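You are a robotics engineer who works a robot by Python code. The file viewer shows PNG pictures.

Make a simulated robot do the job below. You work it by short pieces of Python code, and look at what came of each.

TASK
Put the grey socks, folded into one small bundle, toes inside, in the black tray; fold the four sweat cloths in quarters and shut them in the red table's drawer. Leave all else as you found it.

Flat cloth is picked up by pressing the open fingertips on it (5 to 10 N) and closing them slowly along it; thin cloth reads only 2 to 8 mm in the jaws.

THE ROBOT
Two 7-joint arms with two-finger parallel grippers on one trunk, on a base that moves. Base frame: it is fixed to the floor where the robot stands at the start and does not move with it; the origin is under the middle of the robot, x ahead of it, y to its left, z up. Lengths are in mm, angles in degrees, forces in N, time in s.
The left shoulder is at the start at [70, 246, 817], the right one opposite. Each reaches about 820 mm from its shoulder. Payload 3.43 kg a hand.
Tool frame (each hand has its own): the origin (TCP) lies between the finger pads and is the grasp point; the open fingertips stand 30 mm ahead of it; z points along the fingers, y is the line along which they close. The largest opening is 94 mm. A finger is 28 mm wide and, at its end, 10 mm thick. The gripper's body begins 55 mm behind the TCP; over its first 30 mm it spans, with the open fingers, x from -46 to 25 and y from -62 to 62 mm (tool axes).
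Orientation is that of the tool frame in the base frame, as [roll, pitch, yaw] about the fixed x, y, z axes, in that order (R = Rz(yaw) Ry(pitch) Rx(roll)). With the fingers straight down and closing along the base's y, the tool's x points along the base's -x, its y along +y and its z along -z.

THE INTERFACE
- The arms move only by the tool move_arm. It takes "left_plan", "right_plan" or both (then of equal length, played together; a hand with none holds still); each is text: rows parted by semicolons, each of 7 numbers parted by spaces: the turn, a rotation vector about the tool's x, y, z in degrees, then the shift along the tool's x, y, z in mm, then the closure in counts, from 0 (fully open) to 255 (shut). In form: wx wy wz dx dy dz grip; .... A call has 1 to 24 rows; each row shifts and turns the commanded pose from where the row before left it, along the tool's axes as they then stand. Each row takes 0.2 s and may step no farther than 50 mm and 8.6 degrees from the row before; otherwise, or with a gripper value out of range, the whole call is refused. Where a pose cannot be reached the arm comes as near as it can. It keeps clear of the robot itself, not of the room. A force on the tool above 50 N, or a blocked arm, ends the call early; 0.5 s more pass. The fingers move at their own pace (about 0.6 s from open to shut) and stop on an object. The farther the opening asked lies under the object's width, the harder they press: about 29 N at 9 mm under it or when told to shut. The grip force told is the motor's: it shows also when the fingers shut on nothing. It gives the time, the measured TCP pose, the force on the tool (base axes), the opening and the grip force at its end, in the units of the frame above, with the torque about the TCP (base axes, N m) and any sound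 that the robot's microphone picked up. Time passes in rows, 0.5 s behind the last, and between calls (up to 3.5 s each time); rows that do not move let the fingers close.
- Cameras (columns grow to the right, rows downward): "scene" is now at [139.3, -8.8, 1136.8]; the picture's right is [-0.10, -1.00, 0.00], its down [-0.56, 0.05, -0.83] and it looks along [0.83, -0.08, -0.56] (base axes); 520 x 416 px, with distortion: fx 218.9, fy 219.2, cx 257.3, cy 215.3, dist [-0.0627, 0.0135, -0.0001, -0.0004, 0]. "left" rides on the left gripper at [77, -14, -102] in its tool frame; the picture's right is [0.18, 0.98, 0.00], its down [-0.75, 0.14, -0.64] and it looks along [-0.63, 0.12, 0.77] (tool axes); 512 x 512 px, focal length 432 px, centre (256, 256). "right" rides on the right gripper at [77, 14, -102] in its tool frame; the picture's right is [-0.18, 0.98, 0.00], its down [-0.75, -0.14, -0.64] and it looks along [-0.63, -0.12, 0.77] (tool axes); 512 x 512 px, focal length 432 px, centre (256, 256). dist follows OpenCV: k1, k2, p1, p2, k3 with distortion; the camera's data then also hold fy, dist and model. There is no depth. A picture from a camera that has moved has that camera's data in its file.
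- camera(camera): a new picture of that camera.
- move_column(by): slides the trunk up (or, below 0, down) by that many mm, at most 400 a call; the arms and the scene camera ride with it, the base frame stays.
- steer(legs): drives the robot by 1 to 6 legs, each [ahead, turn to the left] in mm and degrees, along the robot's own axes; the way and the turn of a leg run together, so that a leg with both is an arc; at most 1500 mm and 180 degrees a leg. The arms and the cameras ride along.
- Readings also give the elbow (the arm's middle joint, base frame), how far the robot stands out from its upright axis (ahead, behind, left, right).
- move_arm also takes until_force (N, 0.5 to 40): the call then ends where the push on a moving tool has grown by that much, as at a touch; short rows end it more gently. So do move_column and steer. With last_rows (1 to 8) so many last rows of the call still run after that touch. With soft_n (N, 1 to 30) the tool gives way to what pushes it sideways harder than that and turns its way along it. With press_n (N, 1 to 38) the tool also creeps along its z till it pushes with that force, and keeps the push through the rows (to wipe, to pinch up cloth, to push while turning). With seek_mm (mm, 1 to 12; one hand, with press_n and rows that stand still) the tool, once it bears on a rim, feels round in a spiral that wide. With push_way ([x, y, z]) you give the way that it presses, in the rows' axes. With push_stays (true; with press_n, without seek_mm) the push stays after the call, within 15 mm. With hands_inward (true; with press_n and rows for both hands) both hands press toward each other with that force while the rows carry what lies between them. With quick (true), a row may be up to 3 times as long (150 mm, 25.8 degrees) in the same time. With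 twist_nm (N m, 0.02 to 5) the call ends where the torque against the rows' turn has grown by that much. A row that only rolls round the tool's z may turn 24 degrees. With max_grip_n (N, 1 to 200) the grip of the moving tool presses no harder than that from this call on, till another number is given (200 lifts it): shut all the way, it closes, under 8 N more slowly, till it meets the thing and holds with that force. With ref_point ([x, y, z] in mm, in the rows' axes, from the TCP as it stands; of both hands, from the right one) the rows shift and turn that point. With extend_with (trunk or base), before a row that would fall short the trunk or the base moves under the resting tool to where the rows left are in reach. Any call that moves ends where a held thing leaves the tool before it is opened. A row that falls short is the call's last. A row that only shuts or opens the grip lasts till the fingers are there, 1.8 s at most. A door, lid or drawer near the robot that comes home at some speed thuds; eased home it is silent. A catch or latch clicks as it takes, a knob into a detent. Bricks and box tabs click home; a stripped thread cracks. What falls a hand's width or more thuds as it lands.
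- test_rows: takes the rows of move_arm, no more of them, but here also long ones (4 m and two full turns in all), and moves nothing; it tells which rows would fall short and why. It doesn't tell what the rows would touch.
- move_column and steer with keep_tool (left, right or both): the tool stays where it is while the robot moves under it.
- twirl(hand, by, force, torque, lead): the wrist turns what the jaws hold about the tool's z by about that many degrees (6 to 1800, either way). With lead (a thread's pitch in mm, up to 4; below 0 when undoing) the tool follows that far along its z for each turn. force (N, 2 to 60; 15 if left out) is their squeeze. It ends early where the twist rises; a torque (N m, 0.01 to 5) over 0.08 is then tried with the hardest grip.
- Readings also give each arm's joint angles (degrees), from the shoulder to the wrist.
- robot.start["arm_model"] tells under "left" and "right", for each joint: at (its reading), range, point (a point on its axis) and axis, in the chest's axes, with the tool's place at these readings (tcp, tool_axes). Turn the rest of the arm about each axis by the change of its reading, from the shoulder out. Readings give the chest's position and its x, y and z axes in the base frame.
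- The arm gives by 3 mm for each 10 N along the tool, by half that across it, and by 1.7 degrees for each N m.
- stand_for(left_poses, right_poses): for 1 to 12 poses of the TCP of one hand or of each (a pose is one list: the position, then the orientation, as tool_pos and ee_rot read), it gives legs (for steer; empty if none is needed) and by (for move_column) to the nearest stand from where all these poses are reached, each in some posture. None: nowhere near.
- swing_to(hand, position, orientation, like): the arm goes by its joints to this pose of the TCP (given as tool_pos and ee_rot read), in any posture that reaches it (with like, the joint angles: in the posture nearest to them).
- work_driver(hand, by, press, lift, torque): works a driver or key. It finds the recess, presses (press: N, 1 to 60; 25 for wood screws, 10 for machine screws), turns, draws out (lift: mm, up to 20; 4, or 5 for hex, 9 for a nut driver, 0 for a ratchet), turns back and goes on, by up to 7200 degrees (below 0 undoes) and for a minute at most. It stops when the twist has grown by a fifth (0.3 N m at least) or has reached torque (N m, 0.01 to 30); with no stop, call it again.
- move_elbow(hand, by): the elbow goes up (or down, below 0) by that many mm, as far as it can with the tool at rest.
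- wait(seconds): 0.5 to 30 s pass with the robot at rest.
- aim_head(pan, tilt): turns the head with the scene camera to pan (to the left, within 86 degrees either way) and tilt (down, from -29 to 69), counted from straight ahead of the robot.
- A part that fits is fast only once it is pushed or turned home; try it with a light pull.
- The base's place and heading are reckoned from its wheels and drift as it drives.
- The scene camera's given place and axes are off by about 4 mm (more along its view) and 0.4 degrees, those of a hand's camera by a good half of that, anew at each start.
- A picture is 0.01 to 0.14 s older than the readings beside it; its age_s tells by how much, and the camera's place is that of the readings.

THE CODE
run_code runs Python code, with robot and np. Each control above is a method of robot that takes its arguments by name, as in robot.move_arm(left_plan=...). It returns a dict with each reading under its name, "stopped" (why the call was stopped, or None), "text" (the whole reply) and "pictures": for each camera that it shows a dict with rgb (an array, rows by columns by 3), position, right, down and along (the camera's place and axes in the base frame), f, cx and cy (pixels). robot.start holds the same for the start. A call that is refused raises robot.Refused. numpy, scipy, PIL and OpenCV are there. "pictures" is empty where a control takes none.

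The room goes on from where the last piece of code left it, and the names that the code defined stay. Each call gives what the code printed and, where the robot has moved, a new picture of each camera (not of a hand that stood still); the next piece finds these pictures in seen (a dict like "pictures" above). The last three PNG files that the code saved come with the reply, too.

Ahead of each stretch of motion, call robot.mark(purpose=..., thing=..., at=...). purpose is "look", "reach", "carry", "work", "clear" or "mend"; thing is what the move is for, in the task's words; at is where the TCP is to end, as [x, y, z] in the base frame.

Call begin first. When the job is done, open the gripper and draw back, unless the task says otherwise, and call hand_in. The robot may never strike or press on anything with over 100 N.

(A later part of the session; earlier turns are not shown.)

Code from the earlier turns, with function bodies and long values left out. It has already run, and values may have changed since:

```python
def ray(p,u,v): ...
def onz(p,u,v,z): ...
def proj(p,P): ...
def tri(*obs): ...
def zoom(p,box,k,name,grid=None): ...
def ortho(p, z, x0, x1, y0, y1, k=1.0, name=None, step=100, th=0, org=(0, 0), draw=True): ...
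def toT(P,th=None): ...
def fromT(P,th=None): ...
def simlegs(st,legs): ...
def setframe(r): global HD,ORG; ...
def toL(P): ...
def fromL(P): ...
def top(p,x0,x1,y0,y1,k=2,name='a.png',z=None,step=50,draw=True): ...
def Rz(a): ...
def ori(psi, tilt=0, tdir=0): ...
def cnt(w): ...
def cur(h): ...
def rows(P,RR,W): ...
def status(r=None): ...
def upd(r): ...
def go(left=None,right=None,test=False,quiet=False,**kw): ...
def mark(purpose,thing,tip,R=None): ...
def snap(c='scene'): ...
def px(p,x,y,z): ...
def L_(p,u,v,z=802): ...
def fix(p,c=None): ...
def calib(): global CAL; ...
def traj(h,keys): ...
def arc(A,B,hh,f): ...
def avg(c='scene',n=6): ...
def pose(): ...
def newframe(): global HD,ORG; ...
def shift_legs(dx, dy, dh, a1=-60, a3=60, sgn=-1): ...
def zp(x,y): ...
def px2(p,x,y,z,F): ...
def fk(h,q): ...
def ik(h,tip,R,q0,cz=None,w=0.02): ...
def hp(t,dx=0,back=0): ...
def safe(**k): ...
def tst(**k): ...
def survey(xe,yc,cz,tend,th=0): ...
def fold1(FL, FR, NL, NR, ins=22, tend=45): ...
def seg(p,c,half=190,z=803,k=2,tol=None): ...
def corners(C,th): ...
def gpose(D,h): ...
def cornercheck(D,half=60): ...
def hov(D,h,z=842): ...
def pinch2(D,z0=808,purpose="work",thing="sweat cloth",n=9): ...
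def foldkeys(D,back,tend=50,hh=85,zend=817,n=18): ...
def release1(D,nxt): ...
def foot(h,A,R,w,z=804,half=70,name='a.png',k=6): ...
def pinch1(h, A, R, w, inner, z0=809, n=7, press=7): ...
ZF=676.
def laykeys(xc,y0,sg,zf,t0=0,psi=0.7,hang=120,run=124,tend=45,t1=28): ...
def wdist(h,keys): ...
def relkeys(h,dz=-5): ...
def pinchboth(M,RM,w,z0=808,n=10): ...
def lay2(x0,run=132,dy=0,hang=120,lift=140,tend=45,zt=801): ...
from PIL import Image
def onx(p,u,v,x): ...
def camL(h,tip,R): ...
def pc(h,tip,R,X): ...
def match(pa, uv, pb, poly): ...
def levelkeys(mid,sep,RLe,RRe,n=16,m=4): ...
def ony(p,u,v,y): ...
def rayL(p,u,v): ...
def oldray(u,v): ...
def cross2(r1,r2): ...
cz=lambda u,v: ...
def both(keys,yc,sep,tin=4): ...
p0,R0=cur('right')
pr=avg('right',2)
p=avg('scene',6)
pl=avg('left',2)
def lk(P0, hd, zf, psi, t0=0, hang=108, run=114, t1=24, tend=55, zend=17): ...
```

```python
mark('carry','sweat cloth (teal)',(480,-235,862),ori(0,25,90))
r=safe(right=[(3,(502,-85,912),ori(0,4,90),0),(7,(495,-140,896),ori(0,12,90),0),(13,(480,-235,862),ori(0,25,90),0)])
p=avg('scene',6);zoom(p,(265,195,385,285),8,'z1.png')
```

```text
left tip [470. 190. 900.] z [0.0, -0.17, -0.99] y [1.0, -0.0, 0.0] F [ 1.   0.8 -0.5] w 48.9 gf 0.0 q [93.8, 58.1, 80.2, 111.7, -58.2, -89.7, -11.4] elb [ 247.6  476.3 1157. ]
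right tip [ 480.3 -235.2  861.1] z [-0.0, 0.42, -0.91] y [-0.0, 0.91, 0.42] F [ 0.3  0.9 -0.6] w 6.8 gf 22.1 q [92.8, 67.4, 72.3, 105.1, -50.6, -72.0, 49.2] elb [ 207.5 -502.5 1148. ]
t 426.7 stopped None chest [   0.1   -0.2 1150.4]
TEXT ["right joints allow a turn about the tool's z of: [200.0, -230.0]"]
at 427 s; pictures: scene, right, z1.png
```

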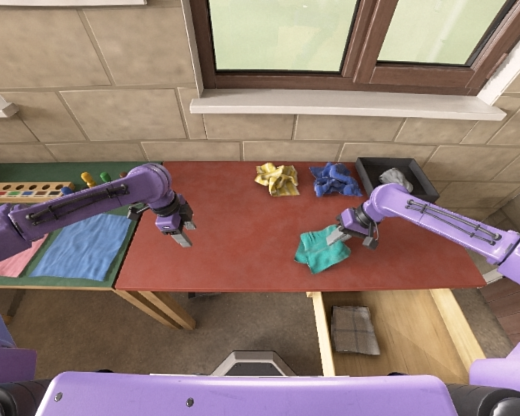

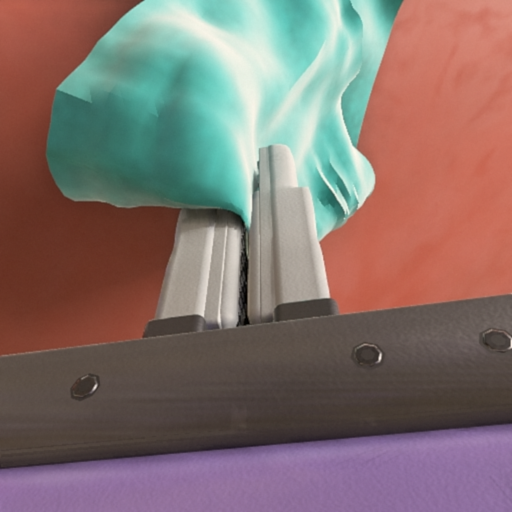

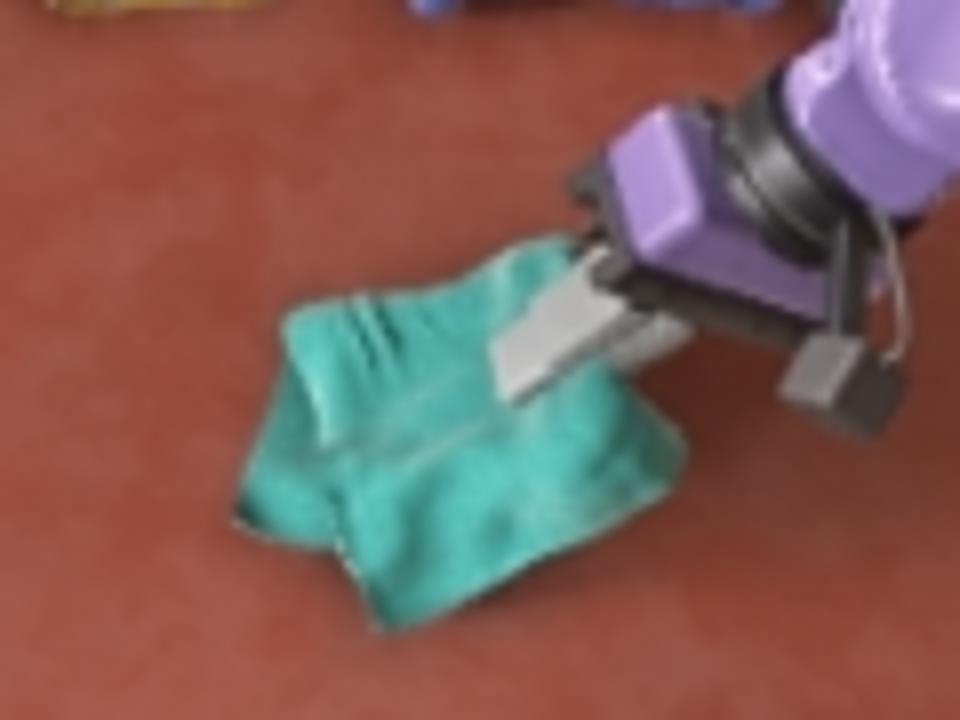

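```python
p=avg('scene',8);top(p,370,610,-340,-80,4,'t1.png',z=812,step=20)
```

```text
at 427 s; pictures: t1.png
```

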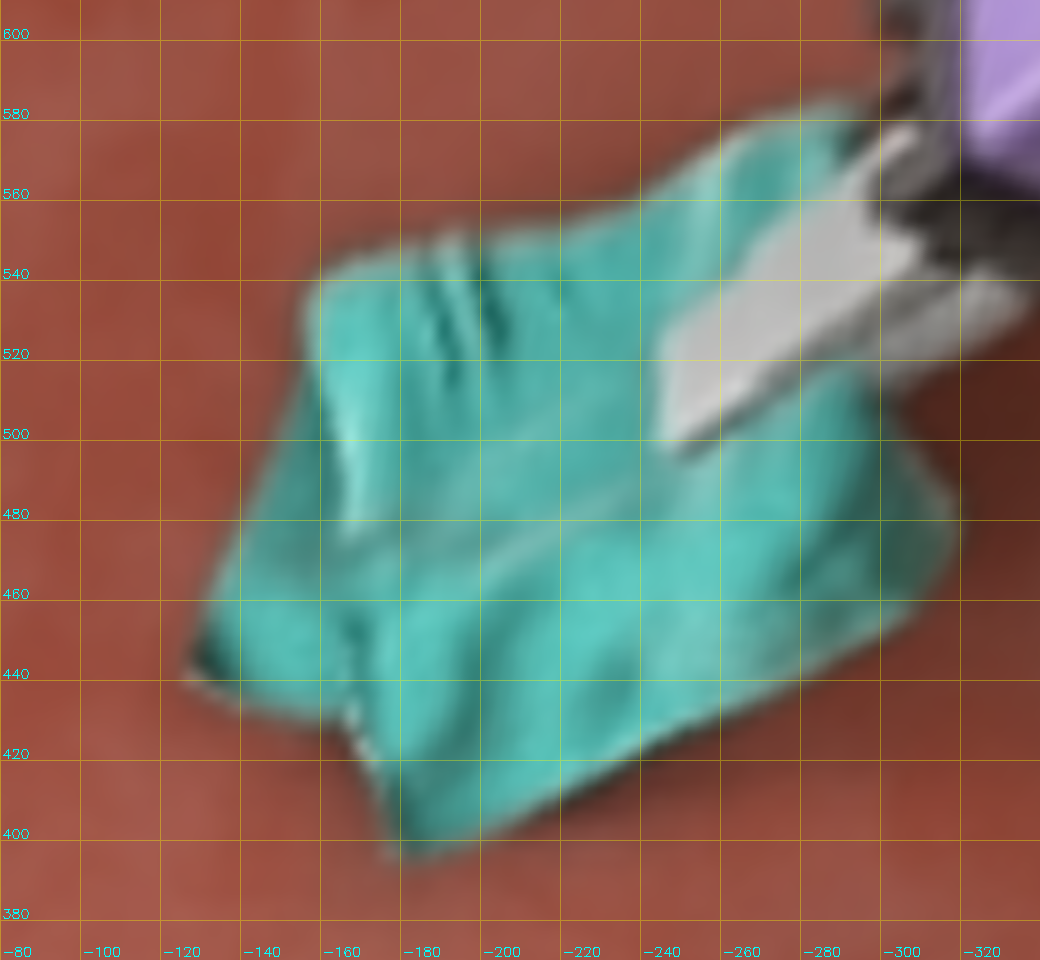

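```python
RLr=ori(-90,70,-90);Rr=ori(-90,8,90)
KR=[(5,(485,-205,935),ori(-10,16,90),0),(17,(520,-70,1085),Rr,0),(20,None,None,0)]
KL=[(6,(485,190,940),ori(-90,30,-90),48),(17,(520,115,1000),RLr,34)]
mark('mend','sweat cloth (teal), a corner',(520,115,1000),RLr)
r=safe(left=KL,right=KR)
```

```text
left tip [ 520.2  115.3 1000.5] z [-0.0, -0.94, -0.34] y [1.0, -0.0, -0.0] F [-1.   1.7 -1.5] w 34.0 gf 0.1 q [73.3, 61.2, 99.2, 95.8, -11.3, -66.4, -63.8] elb [ 229.4  486.  1108. ]
right tip [ 519.7  -71.4 1086. ] z [-0.0, 0.14, -0.99] y [1.0, -0.0, -0.0] F [-0.5  0.1 -0.8] w 6.8 gf 22.6 q [133.8, 23.0, 56.3, 86.4, -16.6, -90.9, 164.4] elb [ 280.2 -337.5 1330. ]
t 430.8 stopped None chest [   0.2   -0.6 1150.3]
TEXT ["left joints allow a turn about the tool's z of: [130.0, -280.0]", "right joints allow a turn about the tool's z of: [50.0, -360.0]"]
at 431 s; pictures: scene, right, left
```

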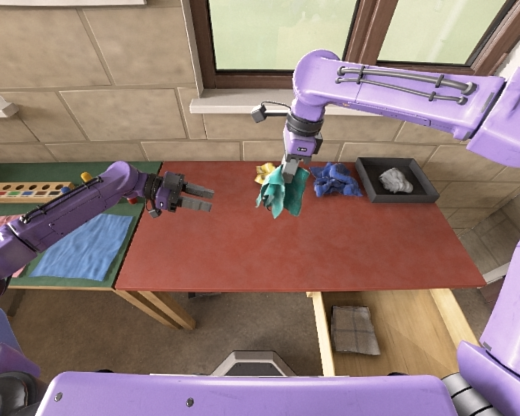

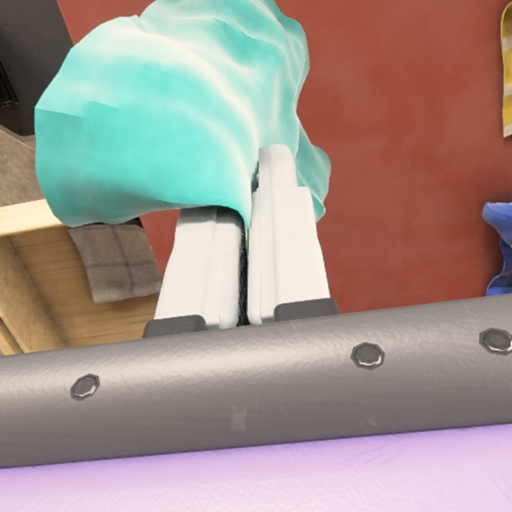

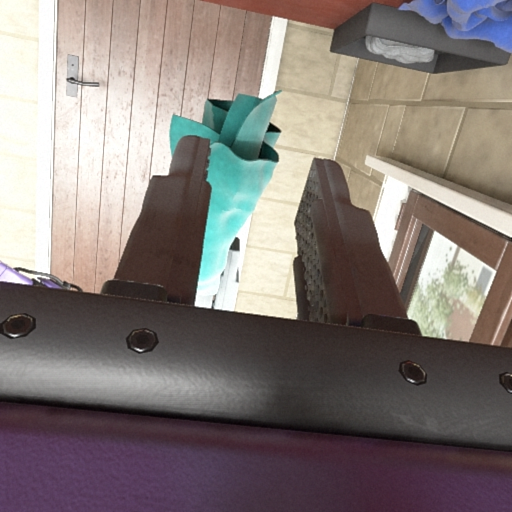

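```python
pl=avg('left',2);pr=avg('right',2);p=avg('scene',6)
zoom(pl,(120,0,400,300),3.4,'h1.png');zoom(pr,(60,0,440,300),2.6,'h2.png');zoom(p,(240,150,330,240),10,'z1.png')
```

```text
at 432 s; pictures: h1.png, h2.png, z1.png
```

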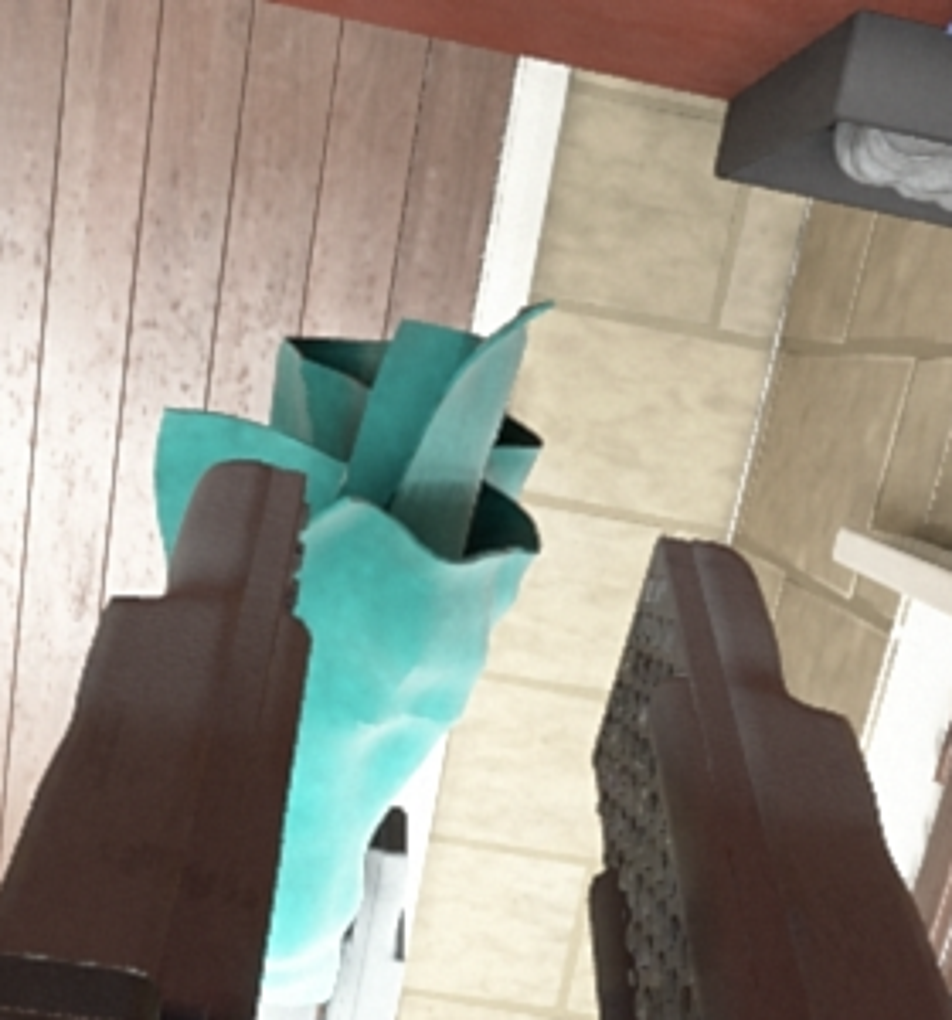

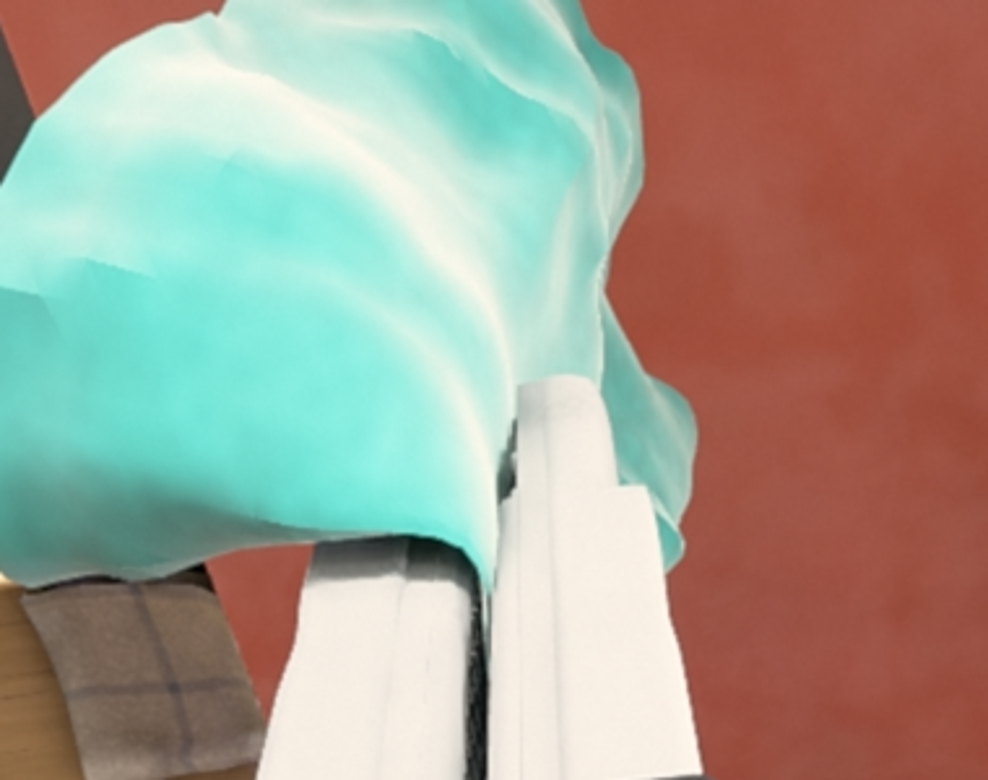

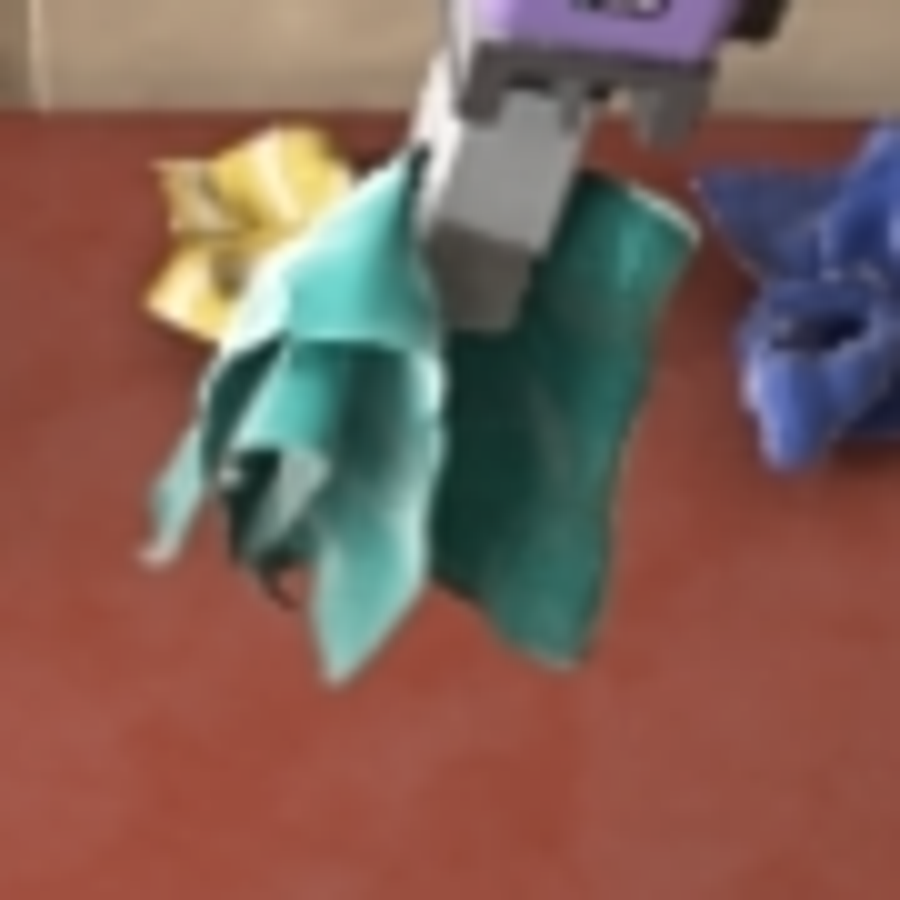

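```python
lz=lambda u,v:(120+u/3.4-.5,v/3.4-.5);sz=lambda u,v:(240+u/10-.5,150+v/10-.5)
for nm,a,b in [('outer near',(165,410),(335,685)),('inner near',(402,320),(287,607)),('inner far',(553,303),(287,607)),('outer far',(355,497),(145,560)),('fold near',(287,340),(570,665))]:
    X,e=tri((pl,*lz(*a)),(p,*sz(*b)));print(nm,toL(X).round(1),e)
E2=[sz(335,685),sz(380,635),sz(425,580),sz(440,520)]
for a in [(220,415),(270,430),(310,448),(345,465)]: print('end edge',match(pl,lz(*a),p,E2))
E1=[sz(335,685),sz(315,600),sz(310,530),sz(335,460),sz(360,350)]
for a in [(155,460),(158,510),(166,560)]: print('free edge',match(pl,lz(*a),p,E1))
```

```text
outer near [465.8 -48.2 995.7] [0.9, 0.9]
inner near [510.8 -38.2 970.9] [1.7, 1.7]
inner far [532.7 -39.2 957.3] [6.7, 6.7]
outer far [ 505.1    1.5 1000.1] [0.5, 0.5]
fold near [ 485.2 -113.6  979.5] [1.6, 1.6]
end edge (array([475.6, -54.3, 994.7]), 0.1, array([275.2, 215.6]))
end edge (array([485.7, -62.4, 996.4]), 0.0, array([278.1, 212.2]))
end edge (array([494.4, -69.6, 999.1]), 0.1, array([280.8, 209. ]))
end edge (array([ 502.5,  -74.1, 1001.8]), 0.1, array([282.4, 206.1]))
free edge (array([ 464.4,  -46.6, 1005.1]), 0.0, array([272.7, 216.5]))
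free edge (array([ 466.4,  -44.3, 1014.6]), 0.0, array([272. , 213.6]))
free edge (array([ 469.3,  -41.9, 1024. ]), 0.1, array([271.2, 210.4]))
at 432 s; pictures: none, as the robot has not moved
```

```python
pR,RR_=cur('right');T=np.array([560,-75,1086.]);dR=Rz(-18)
C=T+dR@(np.array([465.8,-48.2,995.7])-pR);print(C)
Rg=ori(-58,82,-58);G=C+24*Rg[:,2]-13*Rg[:,0]
mark('mend','sweat cloth (teal), a corner',G,Rg)
r=safe(right=[(7,T,dR@RR_,0)],left=[(7,G-100*Rg[:,2],ori(-64,79,-64),28),(12,G-36*Rg[:,2],Rg,28),(14,None,None,28)])
pl=avg('left',2);p=avg('scene',6)
zoom(pl,(150,40,380,280),4,'h1.png');zoom(p,(230,150,320,240),10,'z1.png');print(proj(pl,fromL(C)[None]),proj(p,fromL(C)[None]))
```

```text
[515.9 -36.3 995.7]
left tip [ 510.9  -27.6 1010.2] z [0.53, -0.84, -0.14] y [0.85, 0.53, -0.0] F [-0.6 -1.  -1.6] w 27.8 gf 0.1 q [88.8, 51.3, 71.5, 122.5, -43.2, 19.3, -64.6] elb [ 272.2  454.6 1137. ]
right tip [ 559.8  -74.6 1086.2] z [0.04, 0.14, -0.99] y [0.95, -0.31, -0.0] F [ 0.4 -0.2 -0.1] w 6.8 gf 22.5 q [139.3, 12.2, 41.0, 77.7, -5.0, -83.9, 167.4] elb [ 273.8 -288.9 1354. ]
t 435.1 stopped None chest [   0.1   -0.3 1150.7]
TEXT ["left joints allow a turn about the tool's z of: [150.0, -360.0]", "right joints allow a turn about the tool's z of: [30.0, -360.0]"]
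[[264.3 136.7]] [[267.9 203.7]]
at 435 s; pictures: scene, right, left, h1.png, z1.png
```

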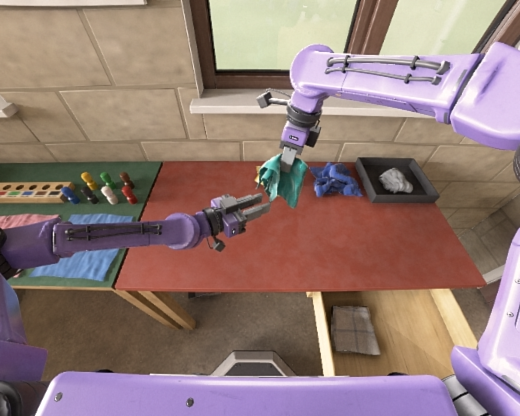

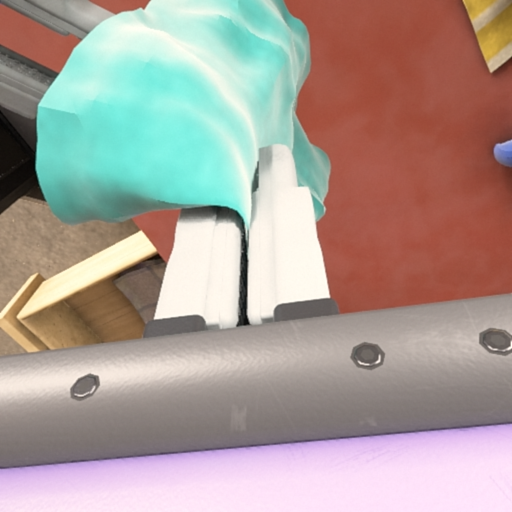

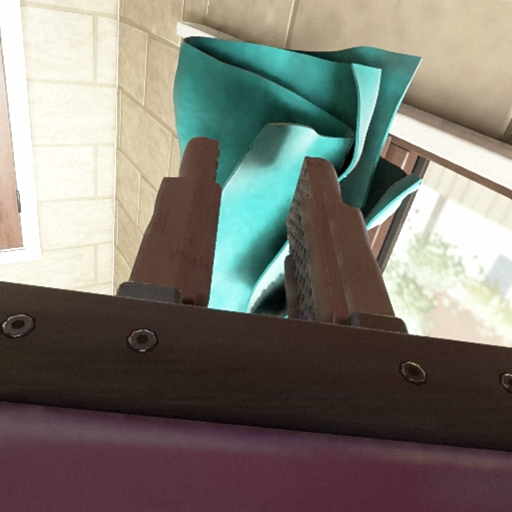

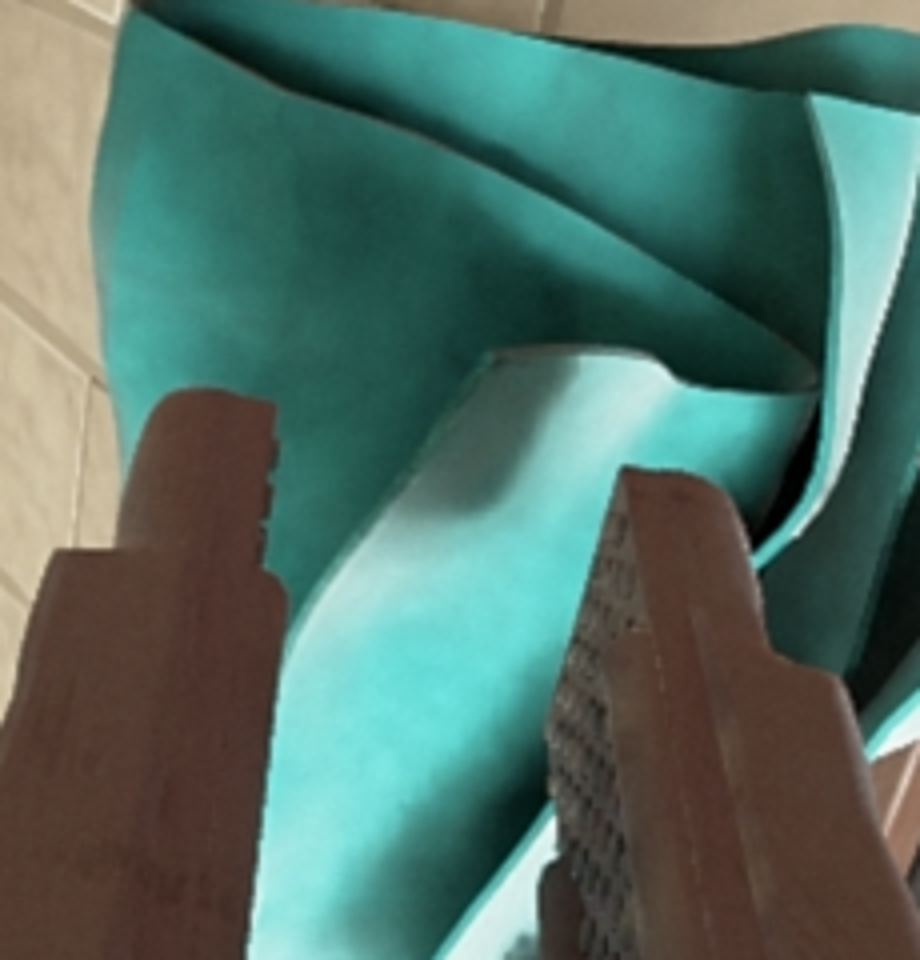

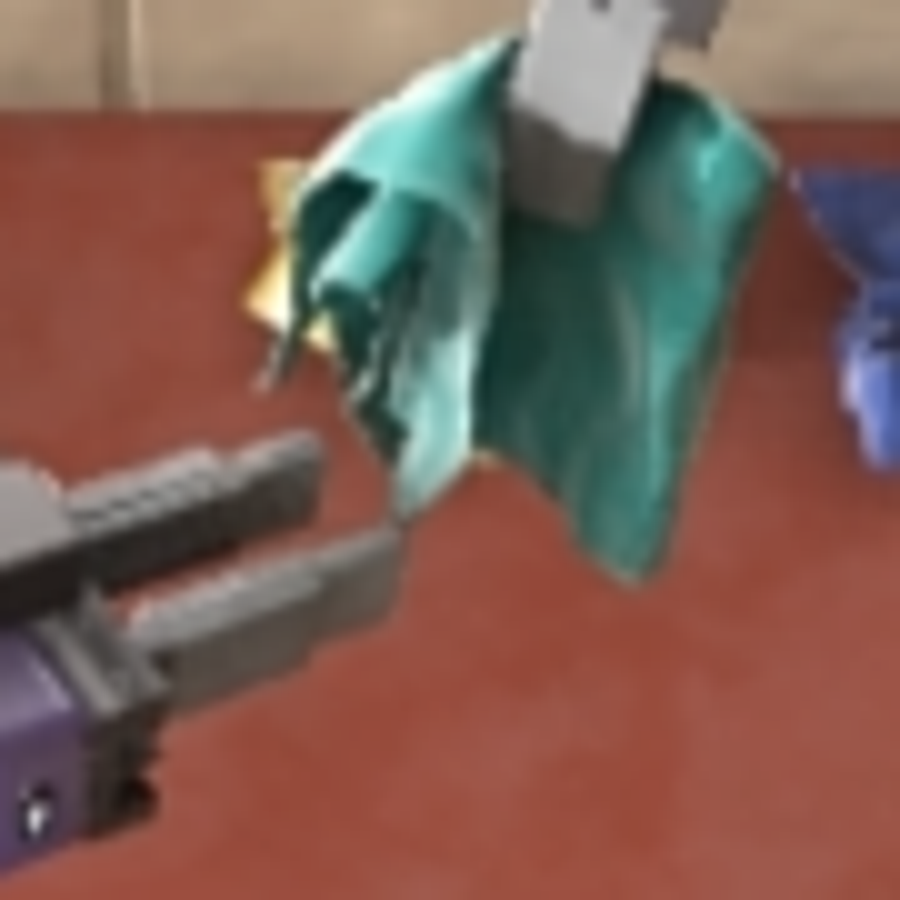

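```python
lz=lambda u,v:(150+u/4-.5,40+v/4-.5);sz=lambda u,v:(230+u/10-.5,150+v/10-.5)
X,e=tri((pl,*lz(488,357)),(p,*sz(402,520)));C=toL(X);print(C.round(1),e)
E2=[sz(402,520),sz(440,485),sz(470,455),sz(478,400)]
for a in [(570,348),(650,355),(680,382),(740,390),(815,392)]: print('end edge',match(pl,lz(*a),p,E2))
E1=[sz(402,520),sz(398,470),sz(405,420),sz(390,370),sz(420,280)]
for a in [(440,425),(370,520),(300,630)]: print('free edge',match(pl,lz(*a),p,E1))
```

```text
[523.6 -41.8 995.2] [0.8, 0.8]
end edge (array([ 549.4,  -61.4, 1000.3]), 0.0, array([276.7, 193.7]))
end edge (array([ 563.6,  -63.5, 1001.8]), 0.0, array([277.3, 189.7]))
end edge (array([ 565.3,  -62.1, 1003. ]), 2.1, array([277.3, 189.5]))
end edge (array([ 569.7,  -60.3, 1001.4]), 5.1, array([277.3, 189.5]))
end edge (array([575.3, -58.2, 998.7]), 8.5, array([277.3, 189.5]))
free edge (array([ 518.7,  -41.1, 1001.2]), 0.4, array([269.7, 201.5]))
free edge (array([ 511.6,  -40.1, 1009.6]), 0.0, array([269.7, 201.5]))
free edge (array([ 505.1,  -39.1, 1019.7]), 0.1, array([269.6, 200.8]))
at 435 s; pictures: none, as the robot has not moved
```

```python
Rg=ori(-49,84,-49);G=np.array([537.5,-57.5,1009.])
r=safe(left=[(2,G-32*Rg[:,2],ori(-52,83,-52),34),(6,G,Rg,32),(10,G,Rg,0),(11,None,None,0)])
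pl=avg('left',2);p=avg('scene',6)
zoom(pl,(150,40,380,280),4,'h1.png');zoom(p,(230,150,320,240),10,'z1.png')
```

```text
left tip [ 537.9  -57.6 1009.5] z [0.65, -0.75, -0.11] y [0.76, 0.65, 0.0] F [-0.6 -1.4 -2.2] w 1.9 gf 17.9 q [91.8, 40.2, 67.7, 118.6, -38.6, 37.7, -73.4] elb [ 309.1  411.9 1147. ]
right tip [ 560.   -74.5 1086. ] z [0.04, 0.14, -0.99] y [0.95, -0.31, -0.0] F [ 0.  -0.2 -0.4] w 6.8 gf 21.9 q [139.2, 12.2, 41.0, 77.7, -5.0, -83.9, 167.4] elb [ 273.8 -288.9 1354. ]
t 438.5 stopped None chest [   0.1   -0.3 1150.7]
TEXT ["left joints allow a turn about the tool's z of: [150.0, -360.0]"]
at 439 s; pictures: scene, left, h1.png, z1.png
```

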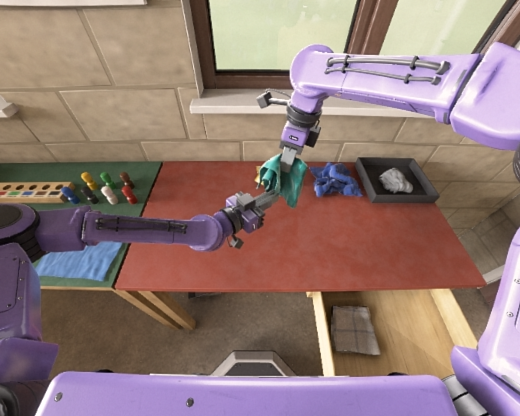

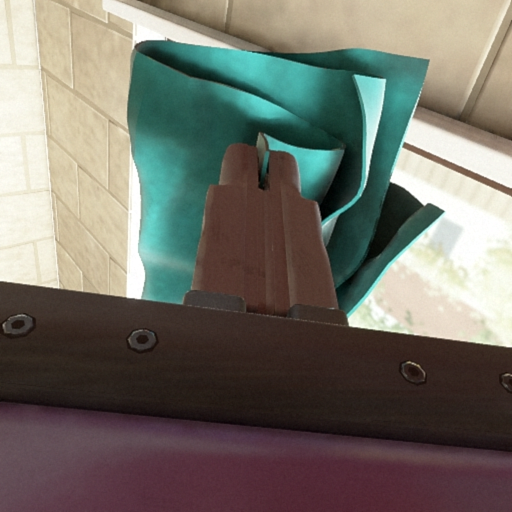

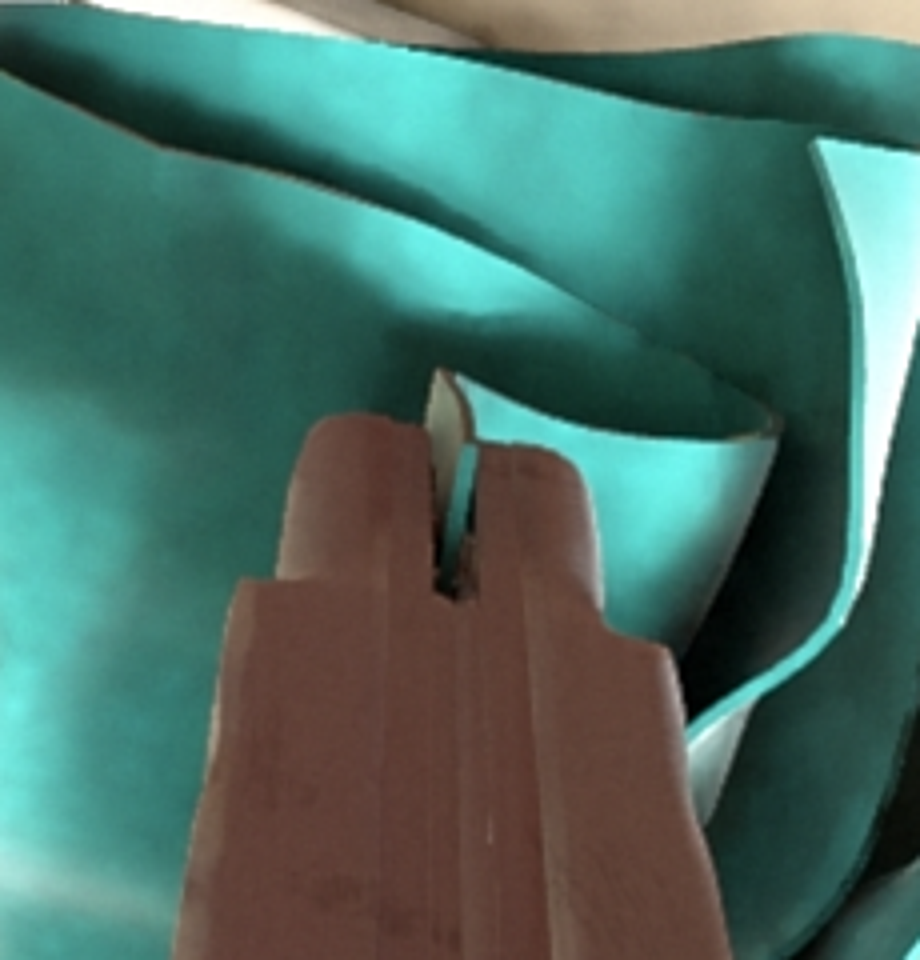

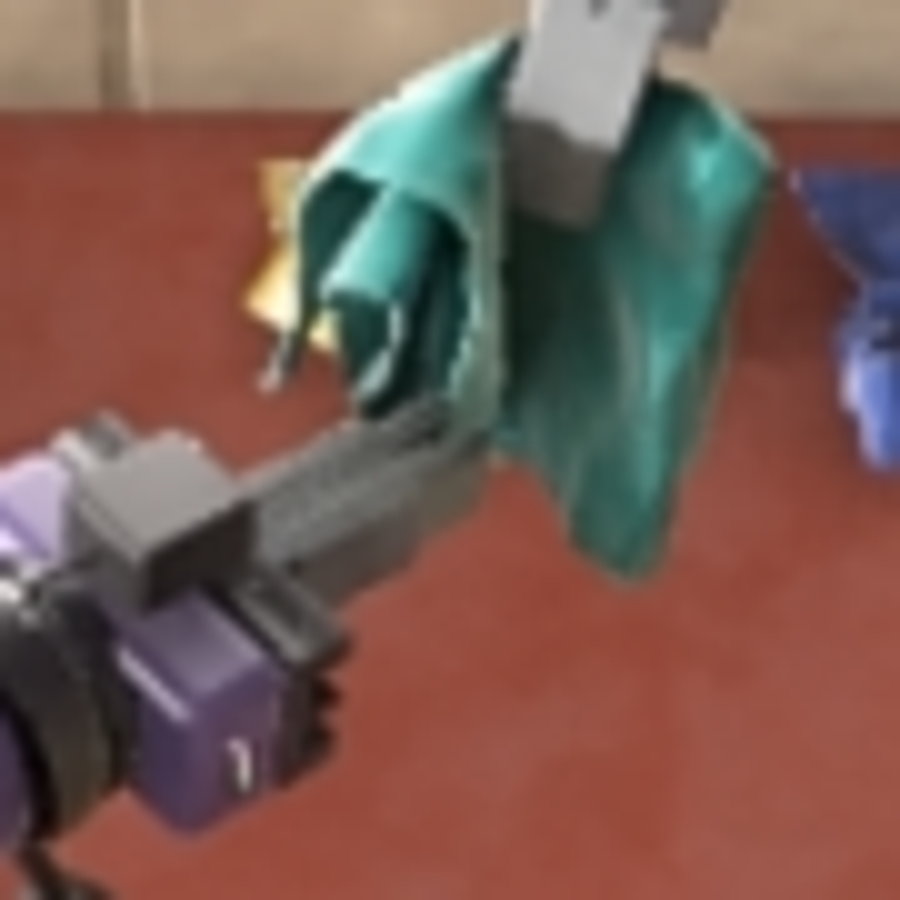

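```python
pR,RR_=cur('right')
KL=[(6,(521,0,1066),ori(-64,68,-64),0),(9,(521,8,1078),ori(-68,62,-68),0),(20,(530,45,1200),ori(-90,12,-90),0),(24,None,None,0)]
KR=[(4,pR,RR_,0),(7,pR+[0,-4,14],RR_,30),(11,(555,-170,1130),ori(-80,10,90),34),(24,(540,-230,1075),ori(15,30,90),40)]
mark('mend','sweat cloth (teal), second corner',(530,-160,1005),ori(90,66,90))
r=safe(left=KL,right=KR,quiet=True)
r=safe(right=[(11,(530,-160,1005),ori(90,66,90),50)])
```

```text
left tip [ 529.4   44.8 1199.5] z [0.0, -0.21, -0.98] y [1.0, 0.0, 0.0] F [ 0.3  0.5 -1.1] w 1.9 gf 17.5 q [147.1, 8.3, 42.5, 67.8, 14.2, -101.5, -24.4] elb [ 245.5  268.  1382. ]
right tip [ 529.7 -160.3 1004.4] z [0.0, 0.91, -0.41] y [-1.0, 0.0, 0.0] F [ 1.  -0.4 -1. ] w 48.6 gf 0.1 q [92.4, 63.4, 78.2, 92.1, -2.3, -70.5, -67.9] elb [ 226.  -492.8 1151. ]
t 446.7 stopped None chest [  -0.    -0.5 1150.6]
TEXT ["right joints allow a turn about the tool's z of: [270.0, -120.0]"]
at 447 s; pictures: scene, right, left
```

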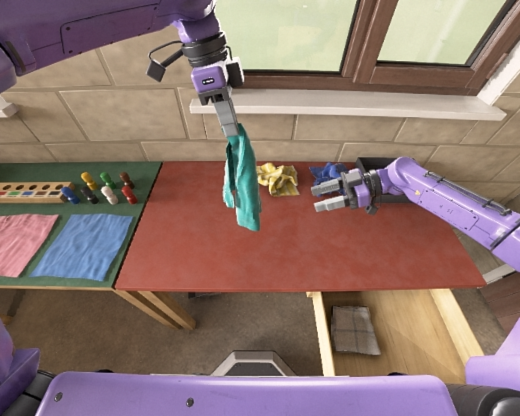

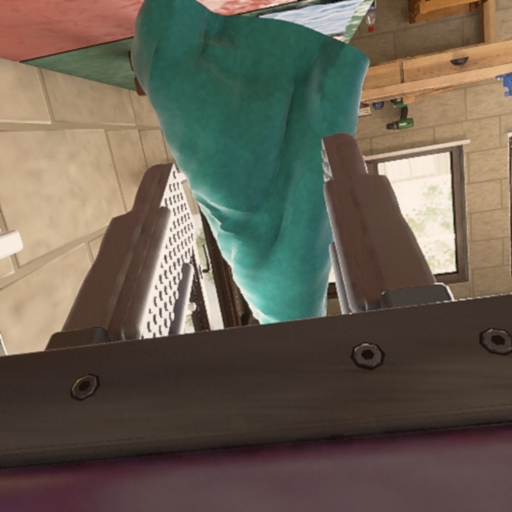

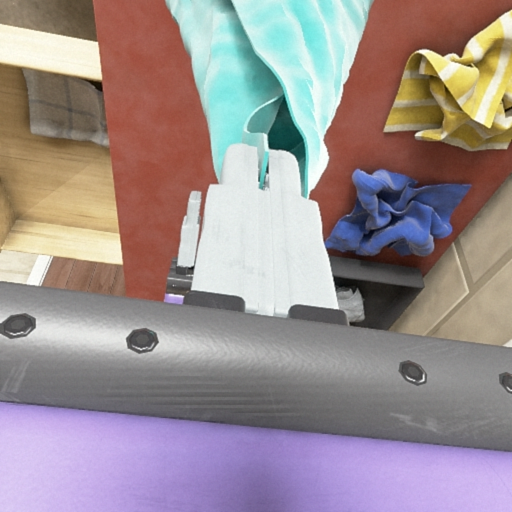

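```python
pl=avg('left',2);pr=avg('right',2);p=avg('scene',6)
zoom(pr,(110,0,420,320),3.2,'h1.png');zoom(pl,(120,0,400,260),3.5,'h2.png');zoom(p,(210,110,300,250),7,'z1.png')
```

```text
at 447 s; pictures: h1.png, h2.png, z1.png
```

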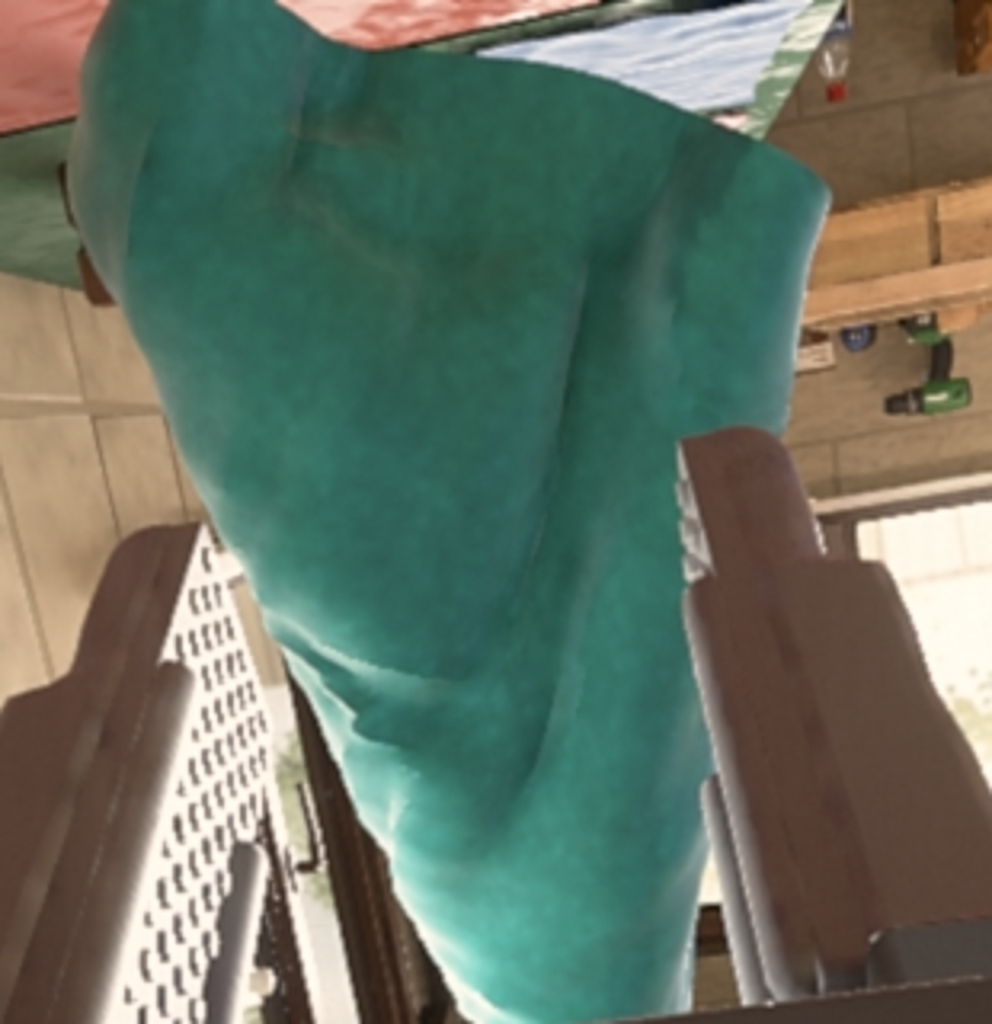

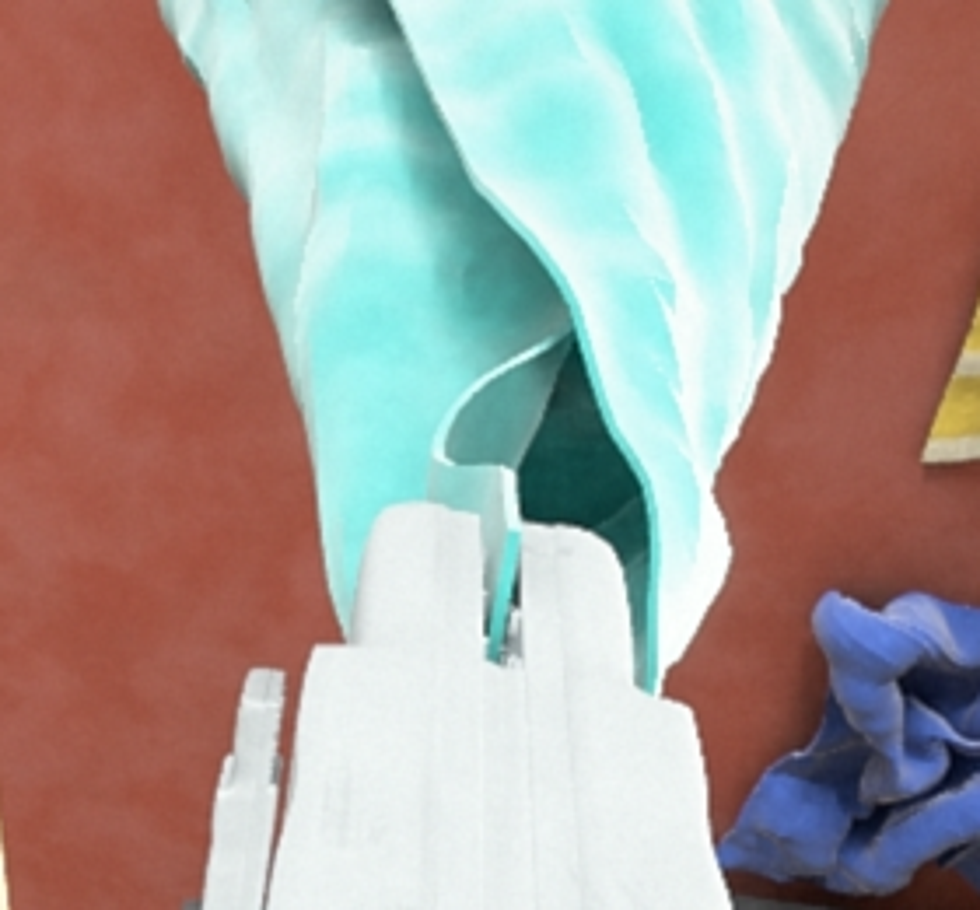

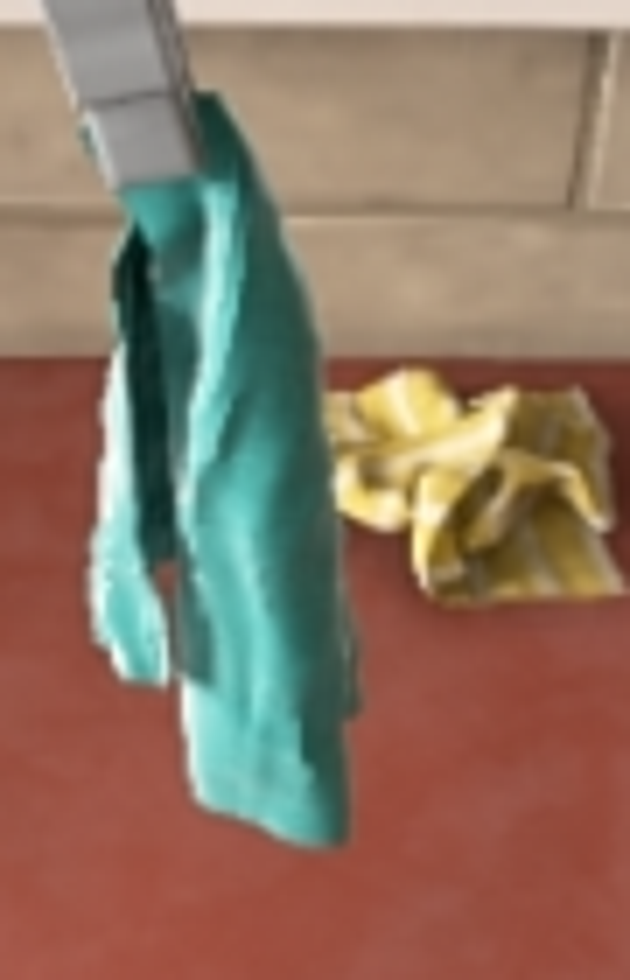

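```python
for z in (950,970,990): print(L_(p,233.5,207.4,z).round())
pl_prev,p_prev=pl,p;TL0=cur('left')
T=np.array([560,10,1200.]);R4=ori(-15,10,-40)
mark('mend','sweat cloth (teal), second corner',(505,-120,990),ori(76,72,76))
r=safe(left=[(11,T,R4,0),(15,None,None,0)],right=[(13,(505,-120,990),ori(76,72,76),36)])
```

```text
[539.  62. 950.]
[522.  60. 970.]
[506.  57. 990.]
left tip [ 559.8   10.  1200.2] z [0.13, -0.11, -0.98] y [0.26, 0.96, -0.07] F [-0.1 -0.5 -1.1] w 1.9 gf 17.7 q [150.8, -9.6, 25.7, 59.3, 27.1, -96.7, 41.2] elb [ 231.2  184.7 1385. ]
right tip [ 505.3 -120.1  989.3] z [0.23, 0.92, -0.31] y [-0.97, 0.24, 0.0] F [ 2.  -0.   0.2] w 36.5 gf 0.0 q [87.7, 71.3, 77.3, 111.0, -8.0, -40.1, -77.4] elb [ 189.8 -511.1 1139. ]
t 449.9 stopped None chest [   0.1   -0.6 1150.6]
TEXT ["left joints allow a turn about the tool's z of: [280.0, -60.0]", "right joints allow a turn about the tool's z of: [290.0, -120.0]"]
at 450 s; pictures: scene, right, left
```

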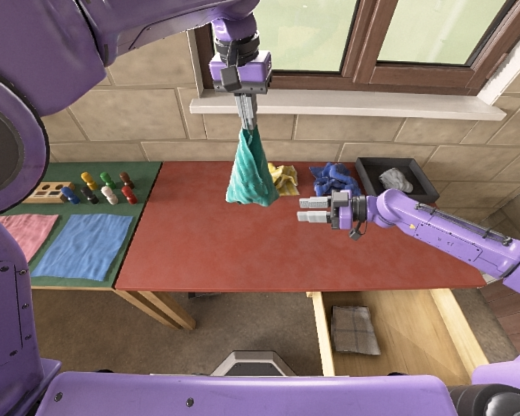

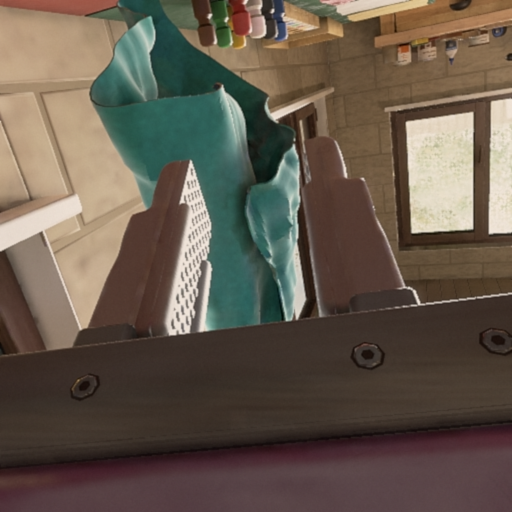

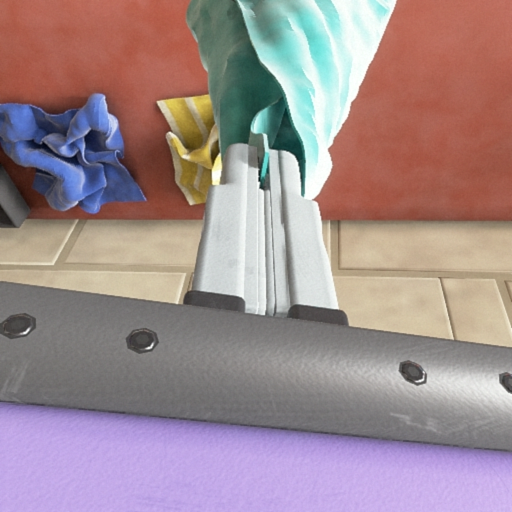

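```python
pl=avg('left',2);pr=avg('right',2);p=avg('scene',8)
zoom(pr,(130,0,380,300),3.4,'h1.png');zoom(pl,(120,0,400,260),3.5,'h2.png');zoom(p,(215,150,295,230),12,'z1.png')
```

```text
at 451 s; pictures: h1.png, h2.png, z1.png
```

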